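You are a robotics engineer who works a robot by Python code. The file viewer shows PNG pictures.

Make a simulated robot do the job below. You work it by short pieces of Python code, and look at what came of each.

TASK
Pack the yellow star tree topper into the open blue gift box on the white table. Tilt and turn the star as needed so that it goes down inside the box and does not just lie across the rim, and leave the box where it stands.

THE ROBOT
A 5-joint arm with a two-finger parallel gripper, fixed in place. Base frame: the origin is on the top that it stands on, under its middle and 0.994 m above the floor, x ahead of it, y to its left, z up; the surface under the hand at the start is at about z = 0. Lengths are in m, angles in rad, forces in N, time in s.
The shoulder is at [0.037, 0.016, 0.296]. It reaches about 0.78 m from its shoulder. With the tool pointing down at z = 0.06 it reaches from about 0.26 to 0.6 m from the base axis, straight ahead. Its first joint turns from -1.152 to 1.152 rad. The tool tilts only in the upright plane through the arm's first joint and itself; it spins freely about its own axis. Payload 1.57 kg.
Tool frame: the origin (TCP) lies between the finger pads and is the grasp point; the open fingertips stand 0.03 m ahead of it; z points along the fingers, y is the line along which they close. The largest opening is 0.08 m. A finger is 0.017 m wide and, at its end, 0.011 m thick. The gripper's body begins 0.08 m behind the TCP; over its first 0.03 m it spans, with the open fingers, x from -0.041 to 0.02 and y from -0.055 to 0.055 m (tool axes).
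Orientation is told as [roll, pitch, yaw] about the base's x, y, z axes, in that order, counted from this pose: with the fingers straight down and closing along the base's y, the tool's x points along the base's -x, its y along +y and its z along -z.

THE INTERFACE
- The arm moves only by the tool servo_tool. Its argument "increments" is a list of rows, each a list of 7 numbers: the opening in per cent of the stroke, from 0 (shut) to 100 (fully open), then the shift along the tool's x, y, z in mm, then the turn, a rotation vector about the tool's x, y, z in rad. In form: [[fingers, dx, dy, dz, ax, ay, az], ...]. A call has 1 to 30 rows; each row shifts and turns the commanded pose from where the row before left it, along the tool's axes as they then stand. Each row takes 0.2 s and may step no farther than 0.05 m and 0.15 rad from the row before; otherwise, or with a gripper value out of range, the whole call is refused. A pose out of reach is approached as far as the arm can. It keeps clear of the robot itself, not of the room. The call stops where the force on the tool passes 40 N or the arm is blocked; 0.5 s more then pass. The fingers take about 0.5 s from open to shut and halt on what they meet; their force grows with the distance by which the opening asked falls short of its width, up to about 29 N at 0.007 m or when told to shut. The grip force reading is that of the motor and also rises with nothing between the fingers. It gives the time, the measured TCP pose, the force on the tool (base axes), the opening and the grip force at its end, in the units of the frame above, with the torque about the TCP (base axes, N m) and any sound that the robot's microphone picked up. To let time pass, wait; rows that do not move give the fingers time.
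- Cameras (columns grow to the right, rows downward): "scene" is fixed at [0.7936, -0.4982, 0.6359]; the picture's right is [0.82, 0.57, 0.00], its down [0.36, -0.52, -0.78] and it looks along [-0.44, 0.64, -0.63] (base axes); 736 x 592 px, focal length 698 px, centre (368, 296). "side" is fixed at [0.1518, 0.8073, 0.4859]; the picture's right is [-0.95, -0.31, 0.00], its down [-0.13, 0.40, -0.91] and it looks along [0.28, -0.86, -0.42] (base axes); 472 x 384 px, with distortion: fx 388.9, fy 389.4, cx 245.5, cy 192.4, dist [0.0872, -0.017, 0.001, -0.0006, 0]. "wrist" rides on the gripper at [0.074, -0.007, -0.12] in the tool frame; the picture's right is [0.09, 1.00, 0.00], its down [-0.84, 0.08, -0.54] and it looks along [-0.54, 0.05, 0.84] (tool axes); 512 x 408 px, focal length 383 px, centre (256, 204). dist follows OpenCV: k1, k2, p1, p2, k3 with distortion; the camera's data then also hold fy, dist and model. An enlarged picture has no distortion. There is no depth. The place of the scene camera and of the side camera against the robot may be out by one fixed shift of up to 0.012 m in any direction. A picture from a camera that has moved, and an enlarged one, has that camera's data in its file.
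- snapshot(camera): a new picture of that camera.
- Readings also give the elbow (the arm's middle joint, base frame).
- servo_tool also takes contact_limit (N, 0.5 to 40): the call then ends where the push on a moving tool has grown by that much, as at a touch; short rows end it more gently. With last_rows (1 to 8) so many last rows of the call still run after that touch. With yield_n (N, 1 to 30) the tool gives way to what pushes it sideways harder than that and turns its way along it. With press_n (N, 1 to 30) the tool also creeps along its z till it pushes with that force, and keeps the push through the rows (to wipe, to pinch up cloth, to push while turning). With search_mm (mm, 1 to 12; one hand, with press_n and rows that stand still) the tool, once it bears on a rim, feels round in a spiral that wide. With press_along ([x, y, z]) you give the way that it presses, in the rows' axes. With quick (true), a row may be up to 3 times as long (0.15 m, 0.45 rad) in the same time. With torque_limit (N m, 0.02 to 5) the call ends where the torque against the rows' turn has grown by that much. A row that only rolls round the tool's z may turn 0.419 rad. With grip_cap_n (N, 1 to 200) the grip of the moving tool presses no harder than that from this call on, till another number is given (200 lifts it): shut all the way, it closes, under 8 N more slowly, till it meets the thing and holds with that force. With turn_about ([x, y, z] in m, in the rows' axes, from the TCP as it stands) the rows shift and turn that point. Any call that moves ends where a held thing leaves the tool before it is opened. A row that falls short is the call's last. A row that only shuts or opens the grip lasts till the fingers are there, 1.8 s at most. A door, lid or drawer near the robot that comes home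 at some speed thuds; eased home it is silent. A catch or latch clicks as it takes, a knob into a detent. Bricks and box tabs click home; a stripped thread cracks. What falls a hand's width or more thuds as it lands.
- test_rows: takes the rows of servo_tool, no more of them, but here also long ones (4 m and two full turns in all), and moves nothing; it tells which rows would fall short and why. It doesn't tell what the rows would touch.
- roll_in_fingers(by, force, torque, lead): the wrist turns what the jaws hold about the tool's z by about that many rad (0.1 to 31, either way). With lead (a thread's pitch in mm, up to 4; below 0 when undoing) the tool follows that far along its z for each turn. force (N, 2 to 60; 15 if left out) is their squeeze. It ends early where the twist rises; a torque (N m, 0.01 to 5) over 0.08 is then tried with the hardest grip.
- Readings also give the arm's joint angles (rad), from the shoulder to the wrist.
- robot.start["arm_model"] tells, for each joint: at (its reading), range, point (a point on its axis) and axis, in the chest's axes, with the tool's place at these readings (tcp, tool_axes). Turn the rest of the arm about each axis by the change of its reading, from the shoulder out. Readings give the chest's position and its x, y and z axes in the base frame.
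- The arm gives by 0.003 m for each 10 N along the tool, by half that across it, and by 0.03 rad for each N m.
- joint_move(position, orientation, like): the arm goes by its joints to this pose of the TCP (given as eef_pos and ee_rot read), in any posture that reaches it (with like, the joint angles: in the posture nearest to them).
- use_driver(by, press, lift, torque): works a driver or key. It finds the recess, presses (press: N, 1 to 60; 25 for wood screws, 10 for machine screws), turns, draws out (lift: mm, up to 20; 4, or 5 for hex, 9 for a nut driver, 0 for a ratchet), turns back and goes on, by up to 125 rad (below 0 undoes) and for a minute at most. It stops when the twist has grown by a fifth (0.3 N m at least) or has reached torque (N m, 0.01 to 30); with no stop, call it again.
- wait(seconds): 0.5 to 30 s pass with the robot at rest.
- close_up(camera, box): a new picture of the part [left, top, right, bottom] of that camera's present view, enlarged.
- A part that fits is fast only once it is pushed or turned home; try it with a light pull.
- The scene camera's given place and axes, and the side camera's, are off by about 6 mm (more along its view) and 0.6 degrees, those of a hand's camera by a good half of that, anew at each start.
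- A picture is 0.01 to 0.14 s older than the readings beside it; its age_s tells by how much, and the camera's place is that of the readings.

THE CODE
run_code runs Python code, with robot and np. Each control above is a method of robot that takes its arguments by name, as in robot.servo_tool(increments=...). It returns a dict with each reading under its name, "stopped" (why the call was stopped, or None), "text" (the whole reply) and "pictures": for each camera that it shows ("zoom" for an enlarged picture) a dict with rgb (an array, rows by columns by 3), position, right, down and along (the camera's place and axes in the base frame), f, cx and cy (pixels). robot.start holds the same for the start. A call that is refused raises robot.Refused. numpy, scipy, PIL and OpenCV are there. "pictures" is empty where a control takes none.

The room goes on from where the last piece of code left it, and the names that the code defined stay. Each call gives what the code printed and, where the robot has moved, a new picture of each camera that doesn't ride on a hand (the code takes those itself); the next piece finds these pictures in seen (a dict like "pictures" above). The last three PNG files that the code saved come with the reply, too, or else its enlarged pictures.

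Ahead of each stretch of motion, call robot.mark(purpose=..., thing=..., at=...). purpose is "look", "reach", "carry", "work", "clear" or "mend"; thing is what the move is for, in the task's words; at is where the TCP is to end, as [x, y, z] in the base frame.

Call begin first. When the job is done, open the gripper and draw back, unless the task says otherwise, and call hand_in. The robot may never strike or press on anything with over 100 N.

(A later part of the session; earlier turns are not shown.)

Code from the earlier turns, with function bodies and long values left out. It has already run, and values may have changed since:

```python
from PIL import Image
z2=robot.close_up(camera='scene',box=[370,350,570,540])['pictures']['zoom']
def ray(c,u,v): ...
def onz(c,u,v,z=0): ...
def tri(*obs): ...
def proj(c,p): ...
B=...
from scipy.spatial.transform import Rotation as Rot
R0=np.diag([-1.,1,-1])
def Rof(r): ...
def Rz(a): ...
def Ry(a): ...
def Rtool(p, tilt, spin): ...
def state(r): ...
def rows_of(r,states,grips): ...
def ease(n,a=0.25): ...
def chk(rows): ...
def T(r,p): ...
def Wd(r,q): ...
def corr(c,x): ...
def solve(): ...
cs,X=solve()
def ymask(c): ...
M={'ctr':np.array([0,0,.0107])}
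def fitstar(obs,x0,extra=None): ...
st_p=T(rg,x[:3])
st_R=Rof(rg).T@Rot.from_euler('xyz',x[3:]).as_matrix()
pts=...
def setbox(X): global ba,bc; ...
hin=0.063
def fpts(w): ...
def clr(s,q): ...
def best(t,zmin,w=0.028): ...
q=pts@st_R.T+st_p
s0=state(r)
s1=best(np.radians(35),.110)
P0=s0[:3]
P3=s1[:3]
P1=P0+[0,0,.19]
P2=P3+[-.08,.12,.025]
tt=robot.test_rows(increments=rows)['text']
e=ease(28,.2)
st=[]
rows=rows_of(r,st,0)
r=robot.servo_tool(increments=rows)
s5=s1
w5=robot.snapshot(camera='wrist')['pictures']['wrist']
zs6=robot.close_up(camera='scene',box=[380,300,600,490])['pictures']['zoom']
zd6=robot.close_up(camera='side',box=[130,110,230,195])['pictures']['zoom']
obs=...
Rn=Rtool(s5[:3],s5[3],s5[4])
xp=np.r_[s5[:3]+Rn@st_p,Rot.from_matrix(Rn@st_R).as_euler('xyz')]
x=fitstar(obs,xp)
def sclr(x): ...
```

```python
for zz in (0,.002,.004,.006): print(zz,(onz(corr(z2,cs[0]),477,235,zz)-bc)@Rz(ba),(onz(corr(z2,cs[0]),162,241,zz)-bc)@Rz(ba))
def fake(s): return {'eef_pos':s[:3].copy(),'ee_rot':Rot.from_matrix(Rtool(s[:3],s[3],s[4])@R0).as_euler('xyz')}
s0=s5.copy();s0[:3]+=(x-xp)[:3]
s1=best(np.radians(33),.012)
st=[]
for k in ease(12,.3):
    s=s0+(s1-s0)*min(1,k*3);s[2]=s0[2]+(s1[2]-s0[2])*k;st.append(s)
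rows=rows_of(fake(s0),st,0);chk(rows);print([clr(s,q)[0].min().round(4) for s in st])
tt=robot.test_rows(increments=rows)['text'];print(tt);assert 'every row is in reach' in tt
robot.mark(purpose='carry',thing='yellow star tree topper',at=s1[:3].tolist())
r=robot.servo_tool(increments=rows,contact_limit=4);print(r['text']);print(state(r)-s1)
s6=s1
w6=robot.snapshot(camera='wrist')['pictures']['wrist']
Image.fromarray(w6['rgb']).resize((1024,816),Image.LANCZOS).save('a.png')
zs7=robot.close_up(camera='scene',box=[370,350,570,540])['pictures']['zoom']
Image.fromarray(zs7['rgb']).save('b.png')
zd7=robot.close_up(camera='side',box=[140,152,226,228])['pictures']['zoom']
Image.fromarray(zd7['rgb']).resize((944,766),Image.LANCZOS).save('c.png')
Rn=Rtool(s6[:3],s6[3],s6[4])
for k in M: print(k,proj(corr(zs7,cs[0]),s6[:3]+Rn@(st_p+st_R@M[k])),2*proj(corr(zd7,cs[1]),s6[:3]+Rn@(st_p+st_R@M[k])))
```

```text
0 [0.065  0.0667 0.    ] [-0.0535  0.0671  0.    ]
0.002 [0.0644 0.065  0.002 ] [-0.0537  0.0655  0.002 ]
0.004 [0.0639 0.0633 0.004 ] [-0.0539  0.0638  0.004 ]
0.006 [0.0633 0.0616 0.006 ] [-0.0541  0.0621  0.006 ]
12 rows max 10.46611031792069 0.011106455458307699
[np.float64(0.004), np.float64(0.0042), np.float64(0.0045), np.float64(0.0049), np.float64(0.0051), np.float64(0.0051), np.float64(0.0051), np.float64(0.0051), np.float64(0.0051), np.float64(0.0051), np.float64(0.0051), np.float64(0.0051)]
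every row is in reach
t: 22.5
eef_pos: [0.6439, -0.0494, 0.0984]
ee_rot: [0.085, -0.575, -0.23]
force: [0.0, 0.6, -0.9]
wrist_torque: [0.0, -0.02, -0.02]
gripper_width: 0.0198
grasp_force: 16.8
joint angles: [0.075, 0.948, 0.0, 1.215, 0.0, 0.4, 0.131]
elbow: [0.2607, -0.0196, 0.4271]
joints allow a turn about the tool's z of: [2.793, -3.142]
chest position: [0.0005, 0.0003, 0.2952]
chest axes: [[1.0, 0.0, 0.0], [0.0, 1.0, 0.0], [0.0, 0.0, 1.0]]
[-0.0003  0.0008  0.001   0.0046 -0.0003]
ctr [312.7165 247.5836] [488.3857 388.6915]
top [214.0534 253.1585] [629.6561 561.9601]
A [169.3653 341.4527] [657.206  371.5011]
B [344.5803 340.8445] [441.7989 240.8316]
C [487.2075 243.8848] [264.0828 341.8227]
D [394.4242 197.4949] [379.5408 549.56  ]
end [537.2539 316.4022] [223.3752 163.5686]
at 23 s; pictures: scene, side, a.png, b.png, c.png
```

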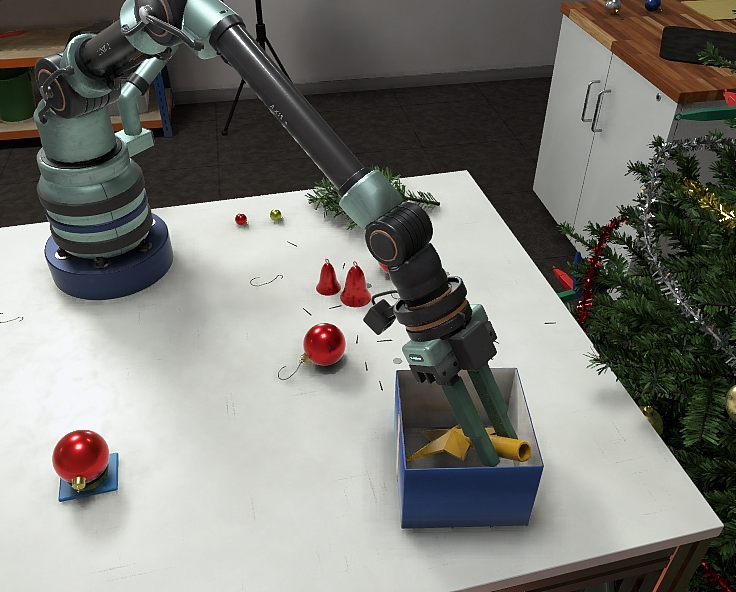

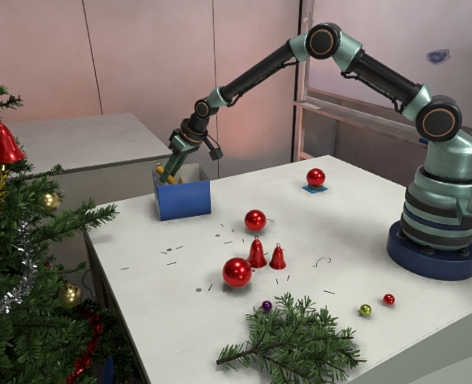

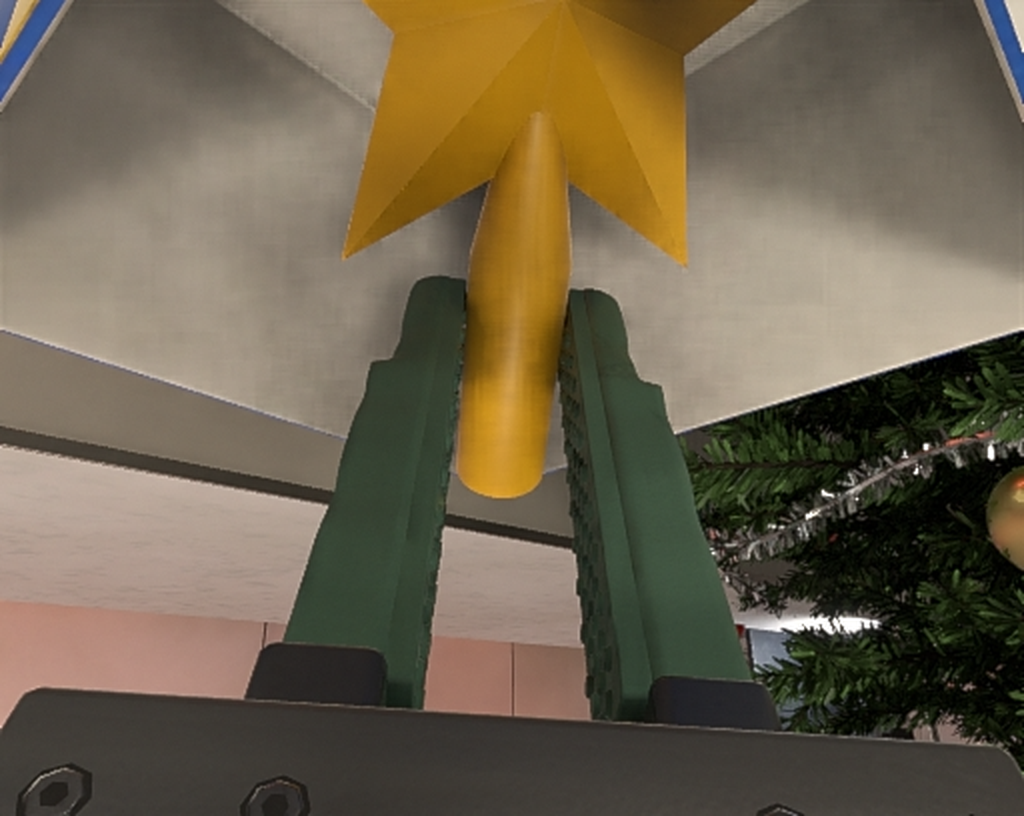

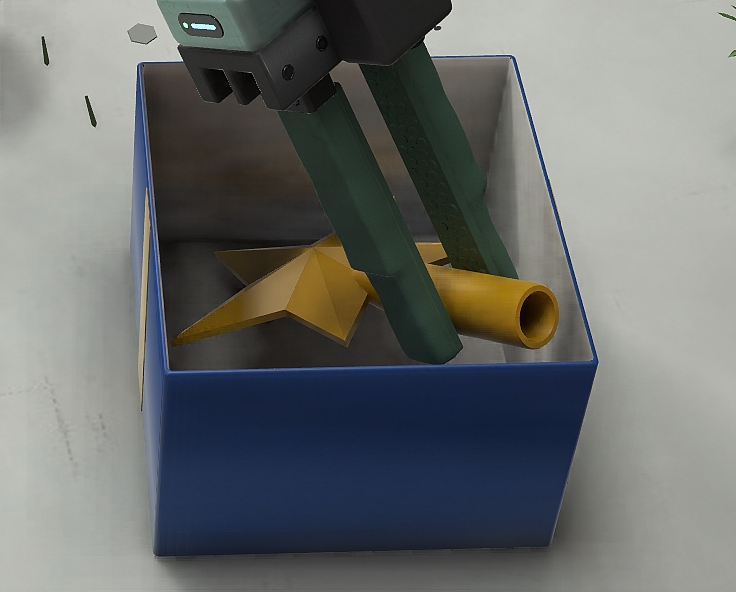

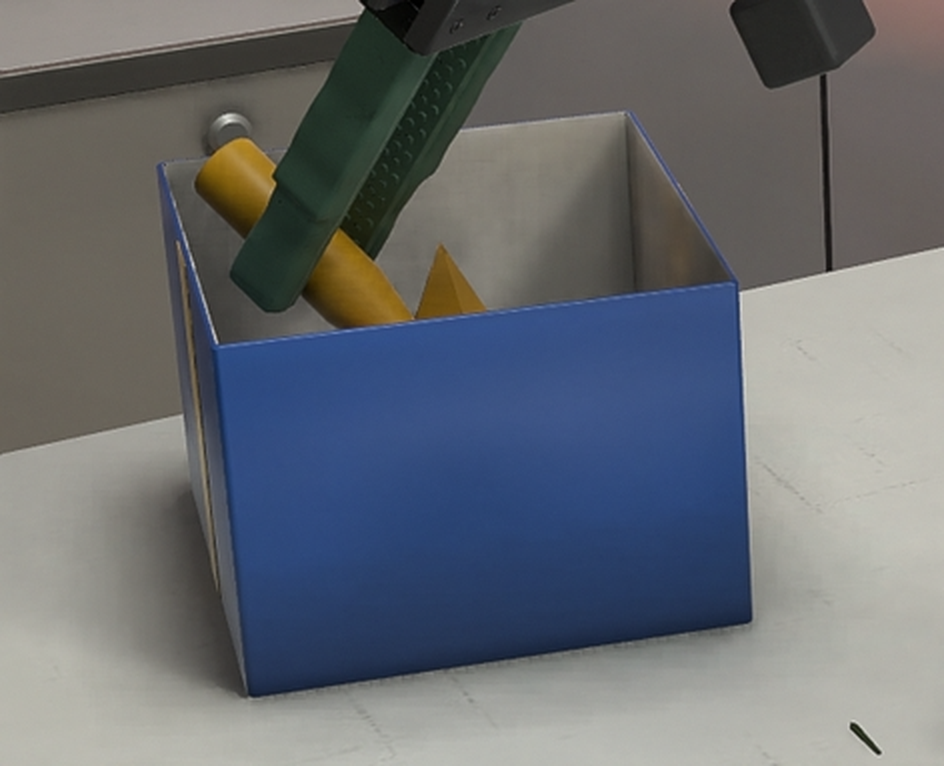

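```python
s0=s6.copy();s0[:3]+=[.0003,0,-.0005]
s1=best(np.radians(19),.0045);st=[]
for k in ease(9,.35):
    st.append(best(np.radians(33+(19-33)*k),.0115+(.0045-.0115)*k))
rows=rows_of(fake(s0),st,0);chk(rows);print([clr(s,q)[0].min().round(4) for s in st])
tt=robot.test_rows(increments=rows)['text'];print(tt);assert 'every row is in reach' in tt
robot.mark(purpose='carry',thing='yellow star tree topper',at=s1[:3].tolist())
r=robot.servo_tool(increments=rows,contact_limit=3);print(r['text']);print(state(r)-s1)
s7=s1
w7=robot.snapshot(camera='wrist')['pictures']['wrist']
Image.fromarray(w7['rgb']).resize((1024,816),Image.LANCZOS).save('a.png')
zs8=robot.close_up(camera='scene',box=[370,350,570,540])['pictures']['zoom']
Image.fromarray(zs8['rgb']).save('b.png')
print([(w,clr(s7,fpts(w))[0].min().round(4)) for w in(.026,.028,.03,.032)])
```

```text
9 rows max 4.7841469247029735 0.03622360107217015
[np.float64(0.0049), np.float64(0.0044), np.float64(0.0037), np.float64(0.003), np.float64(0.0024), np.float64(0.0019), np.float64(0.0014), np.float64(0.0011), np.float64(0.001)]
every row is in reach
t: 24.7
eef_pos: [0.6494, -0.0499, 0.0677]
ee_rot: [0.042, -0.335, -0.204]
force: [0.9, 0.3, -0.7]
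wrist_torque: [0.01, 0.02, 0.03]
gripper_width: 0.0198
grasp_force: 16.8
joint angles: [0.077, 1.232, 0.0, 0.714, 0.0, 0.857, 0.122]
elbow: [0.2891, -0.0238, 0.3589]
joints allow a turn about the tool's z of: [2.793, -3.142]
chest position: [0.0005, 0.0003, 0.2952]
chest axes: [[1.0, 0.0, 0.0], [0.0, 1.0, 0.0], [0.0, 0.0, 1.0]]
[-0.0019  0.0015  0.0016  0.0059 -0.0026]
[(0.026, np.float64(0.0055)), (0.028, np.float64(0.0048)), (0.03, np.float64(0.004)), (0.032, np.float64(0.0033))]
at 25 s; pictures: scene, side, a.png, b.png
```

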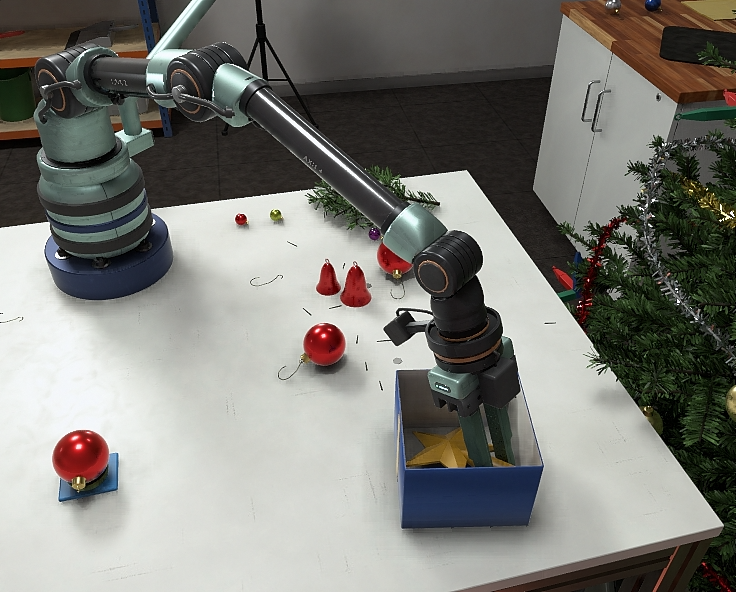

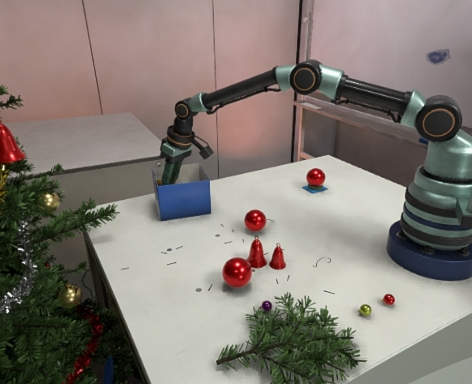

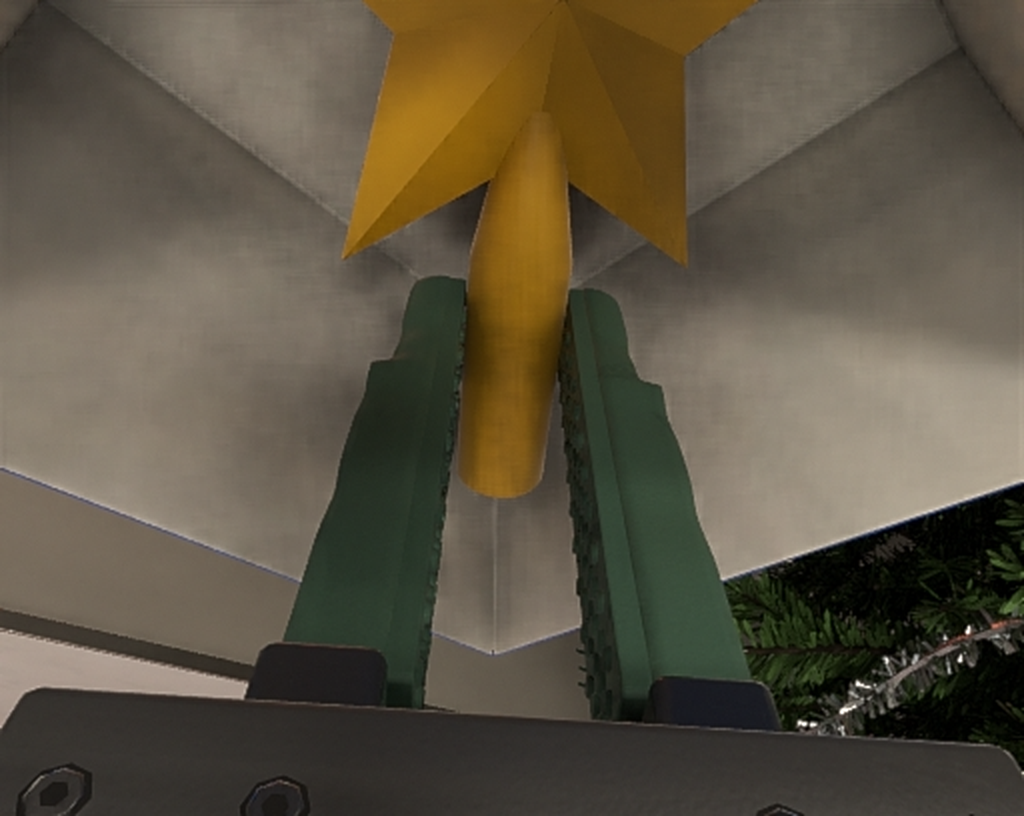

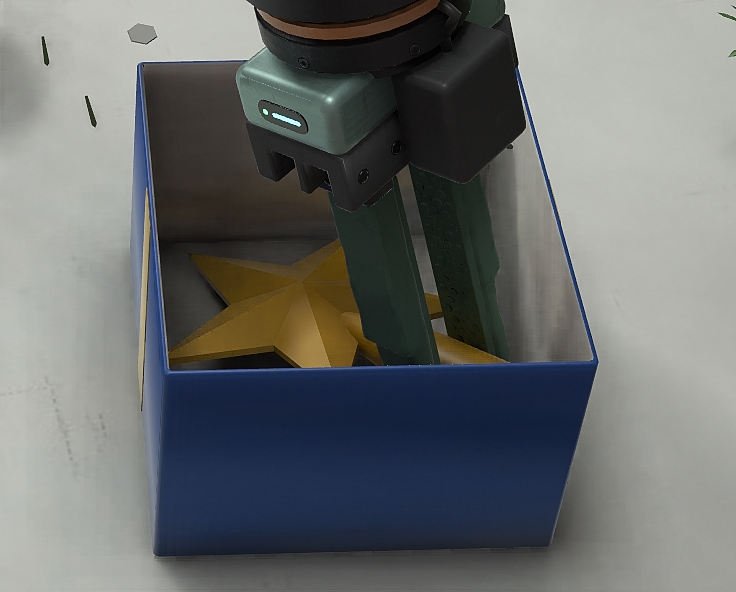

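```python
s0=state(r);Rn=Rof(r)
P0=s0[:3];P1=P0-Rn[:,2]*.11;P2=np.array([.56,-.043,.26])
s1=np.r_[P2,s0[3],s0[4]]
robot.mark(purpose='clear',thing='yellow star tree topper',at=P2.tolist())
r=robot.servo_tool(increments=[[36,0,0,0,0,0,0]]);print(r['text'])
assert r['gripper_width']>.025 and r['grasp_force']<2
st=[np.r_[(1-k)**2*P0+2*k*(1-k)*P1+k*k*P2,s0[3],s0[4]] for k in ease(14,.35)]
gr=[36 if s[2]<.15 else 100 for s in st]
rows=rows_of(fake(s0),st,gr);chk(rows)
r=robot.servo_tool(increments=rows);print(r['text'])
w8=robot.snapshot(camera='wrist')['pictures']['wrist']
Image.fromarray(w8['rgb']).resize((1024,816),Image.LANCZOS).save('a.png')
zs9=robot.close_up(camera='scene',box=[370,350,570,540])['pictures']['zoom']
Image.fromarray(zs9['rgb']).save('b.png')
zd9=robot.close_up(camera='side',box=[140,152,226,228])['pictures']['zoom']
Image.fromarray(zd9['rgb']).resize((944,766),Image.LANCZOS).save('c.png')
```

```text
t: 25.5
eef_pos: [0.6496, -0.0499, 0.0679]
ee_rot: [0.042, -0.334, -0.205]
force: [1.2, -0.4, 0.1]
mean force: [0.05, -0.24, -0.1]
wrist_torque: [-0.01, 0.0, -0.02]
gripper_width: 0.0287
grasp_force: 0.0
joint angles: [0.077, 1.237, 0.0, 0.705, 0.0, 0.864, 0.122]
elbow: [0.2881, -0.0212, 0.3579]
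joints allow a turn about the tool's z of: [2.793, -3.142]
chest position: [0.0005, 0.0003, 0.2952]
chest axes: [[1.0, 0.0, 0.0], [0.0, 1.0, 0.0], [0.0, 0.0, 1.0]]
14 rows max 20.465543980470045 6.8254438244220795e-06
t: 28.7
eef_pos: [0.5622, -0.0441, 0.2602]
ee_rot: [0.039, -0.329, -0.206]
force: [1.1, -0.3, 0.9]
wrist_torque: [-0.03, 0.0, 0.01]
gripper_width: 0.0799
grasp_force: 0.0
joint angles: [0.077, 0.543, 0.0, 1.239, 0.0, 1.028, 0.122]
elbow: [0.192, -0.0128, 0.5047]
joints allow a turn about the tool's z of: [2.793, -3.142]
chest position: [0.0005, 0.0003, 0.2952]
chest axes: [[1.0, 0.0, 0.0], [0.0, 1.0, 0.0], [0.0, 0.0, 1.0]]
at 29 s; pictures: scene, side, a.png, b.png, c.png
```

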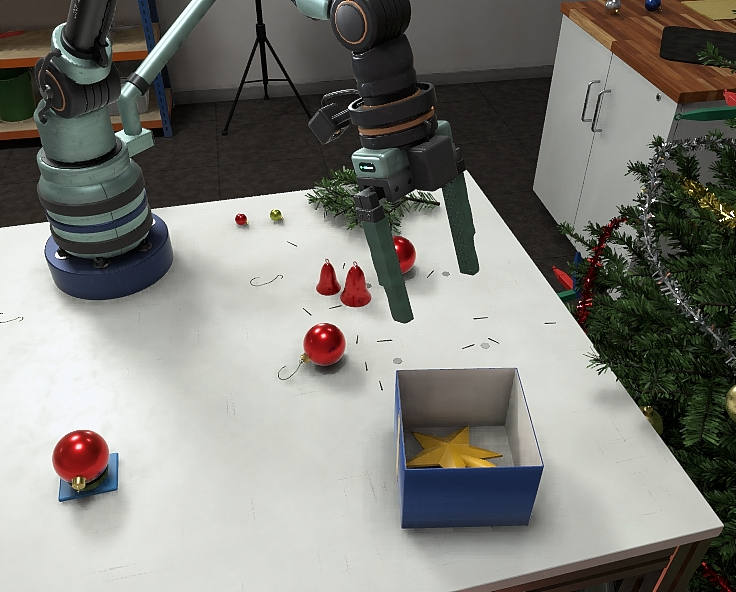

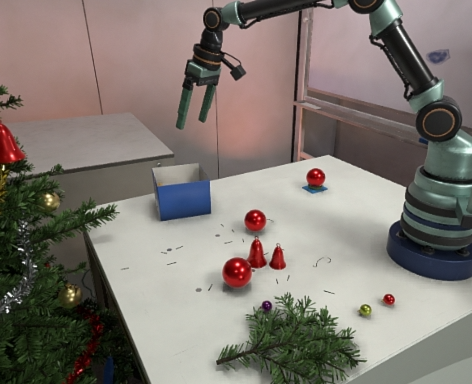

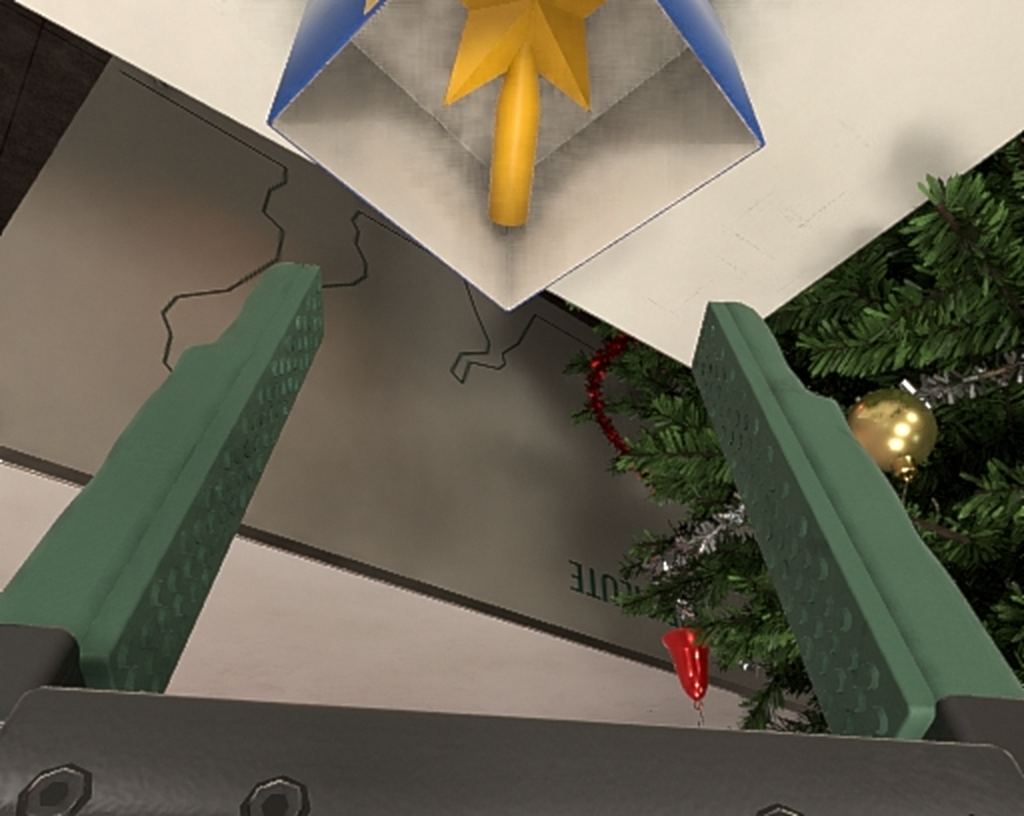

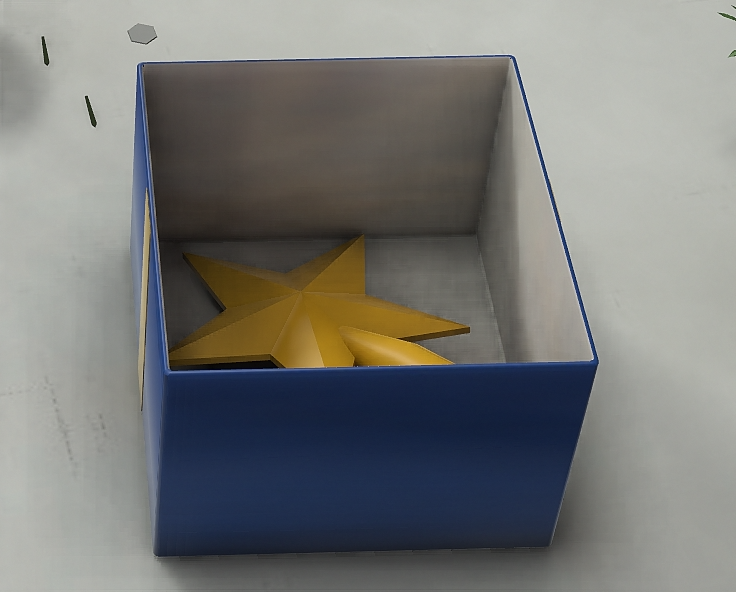

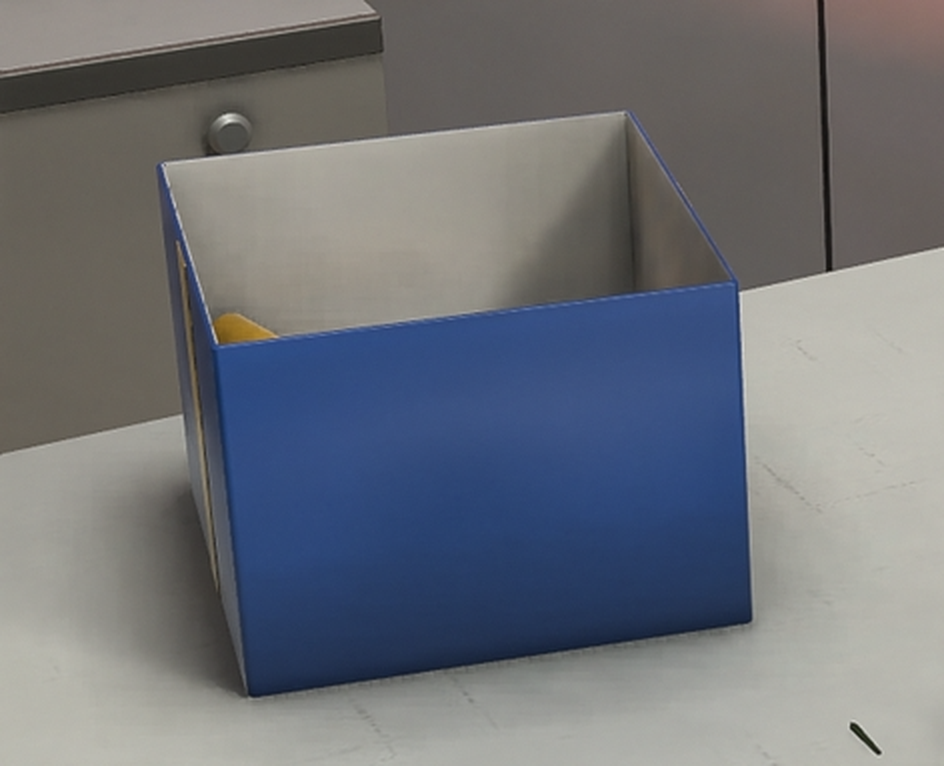

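Request:
hand_in()

```text
Handed in.
```

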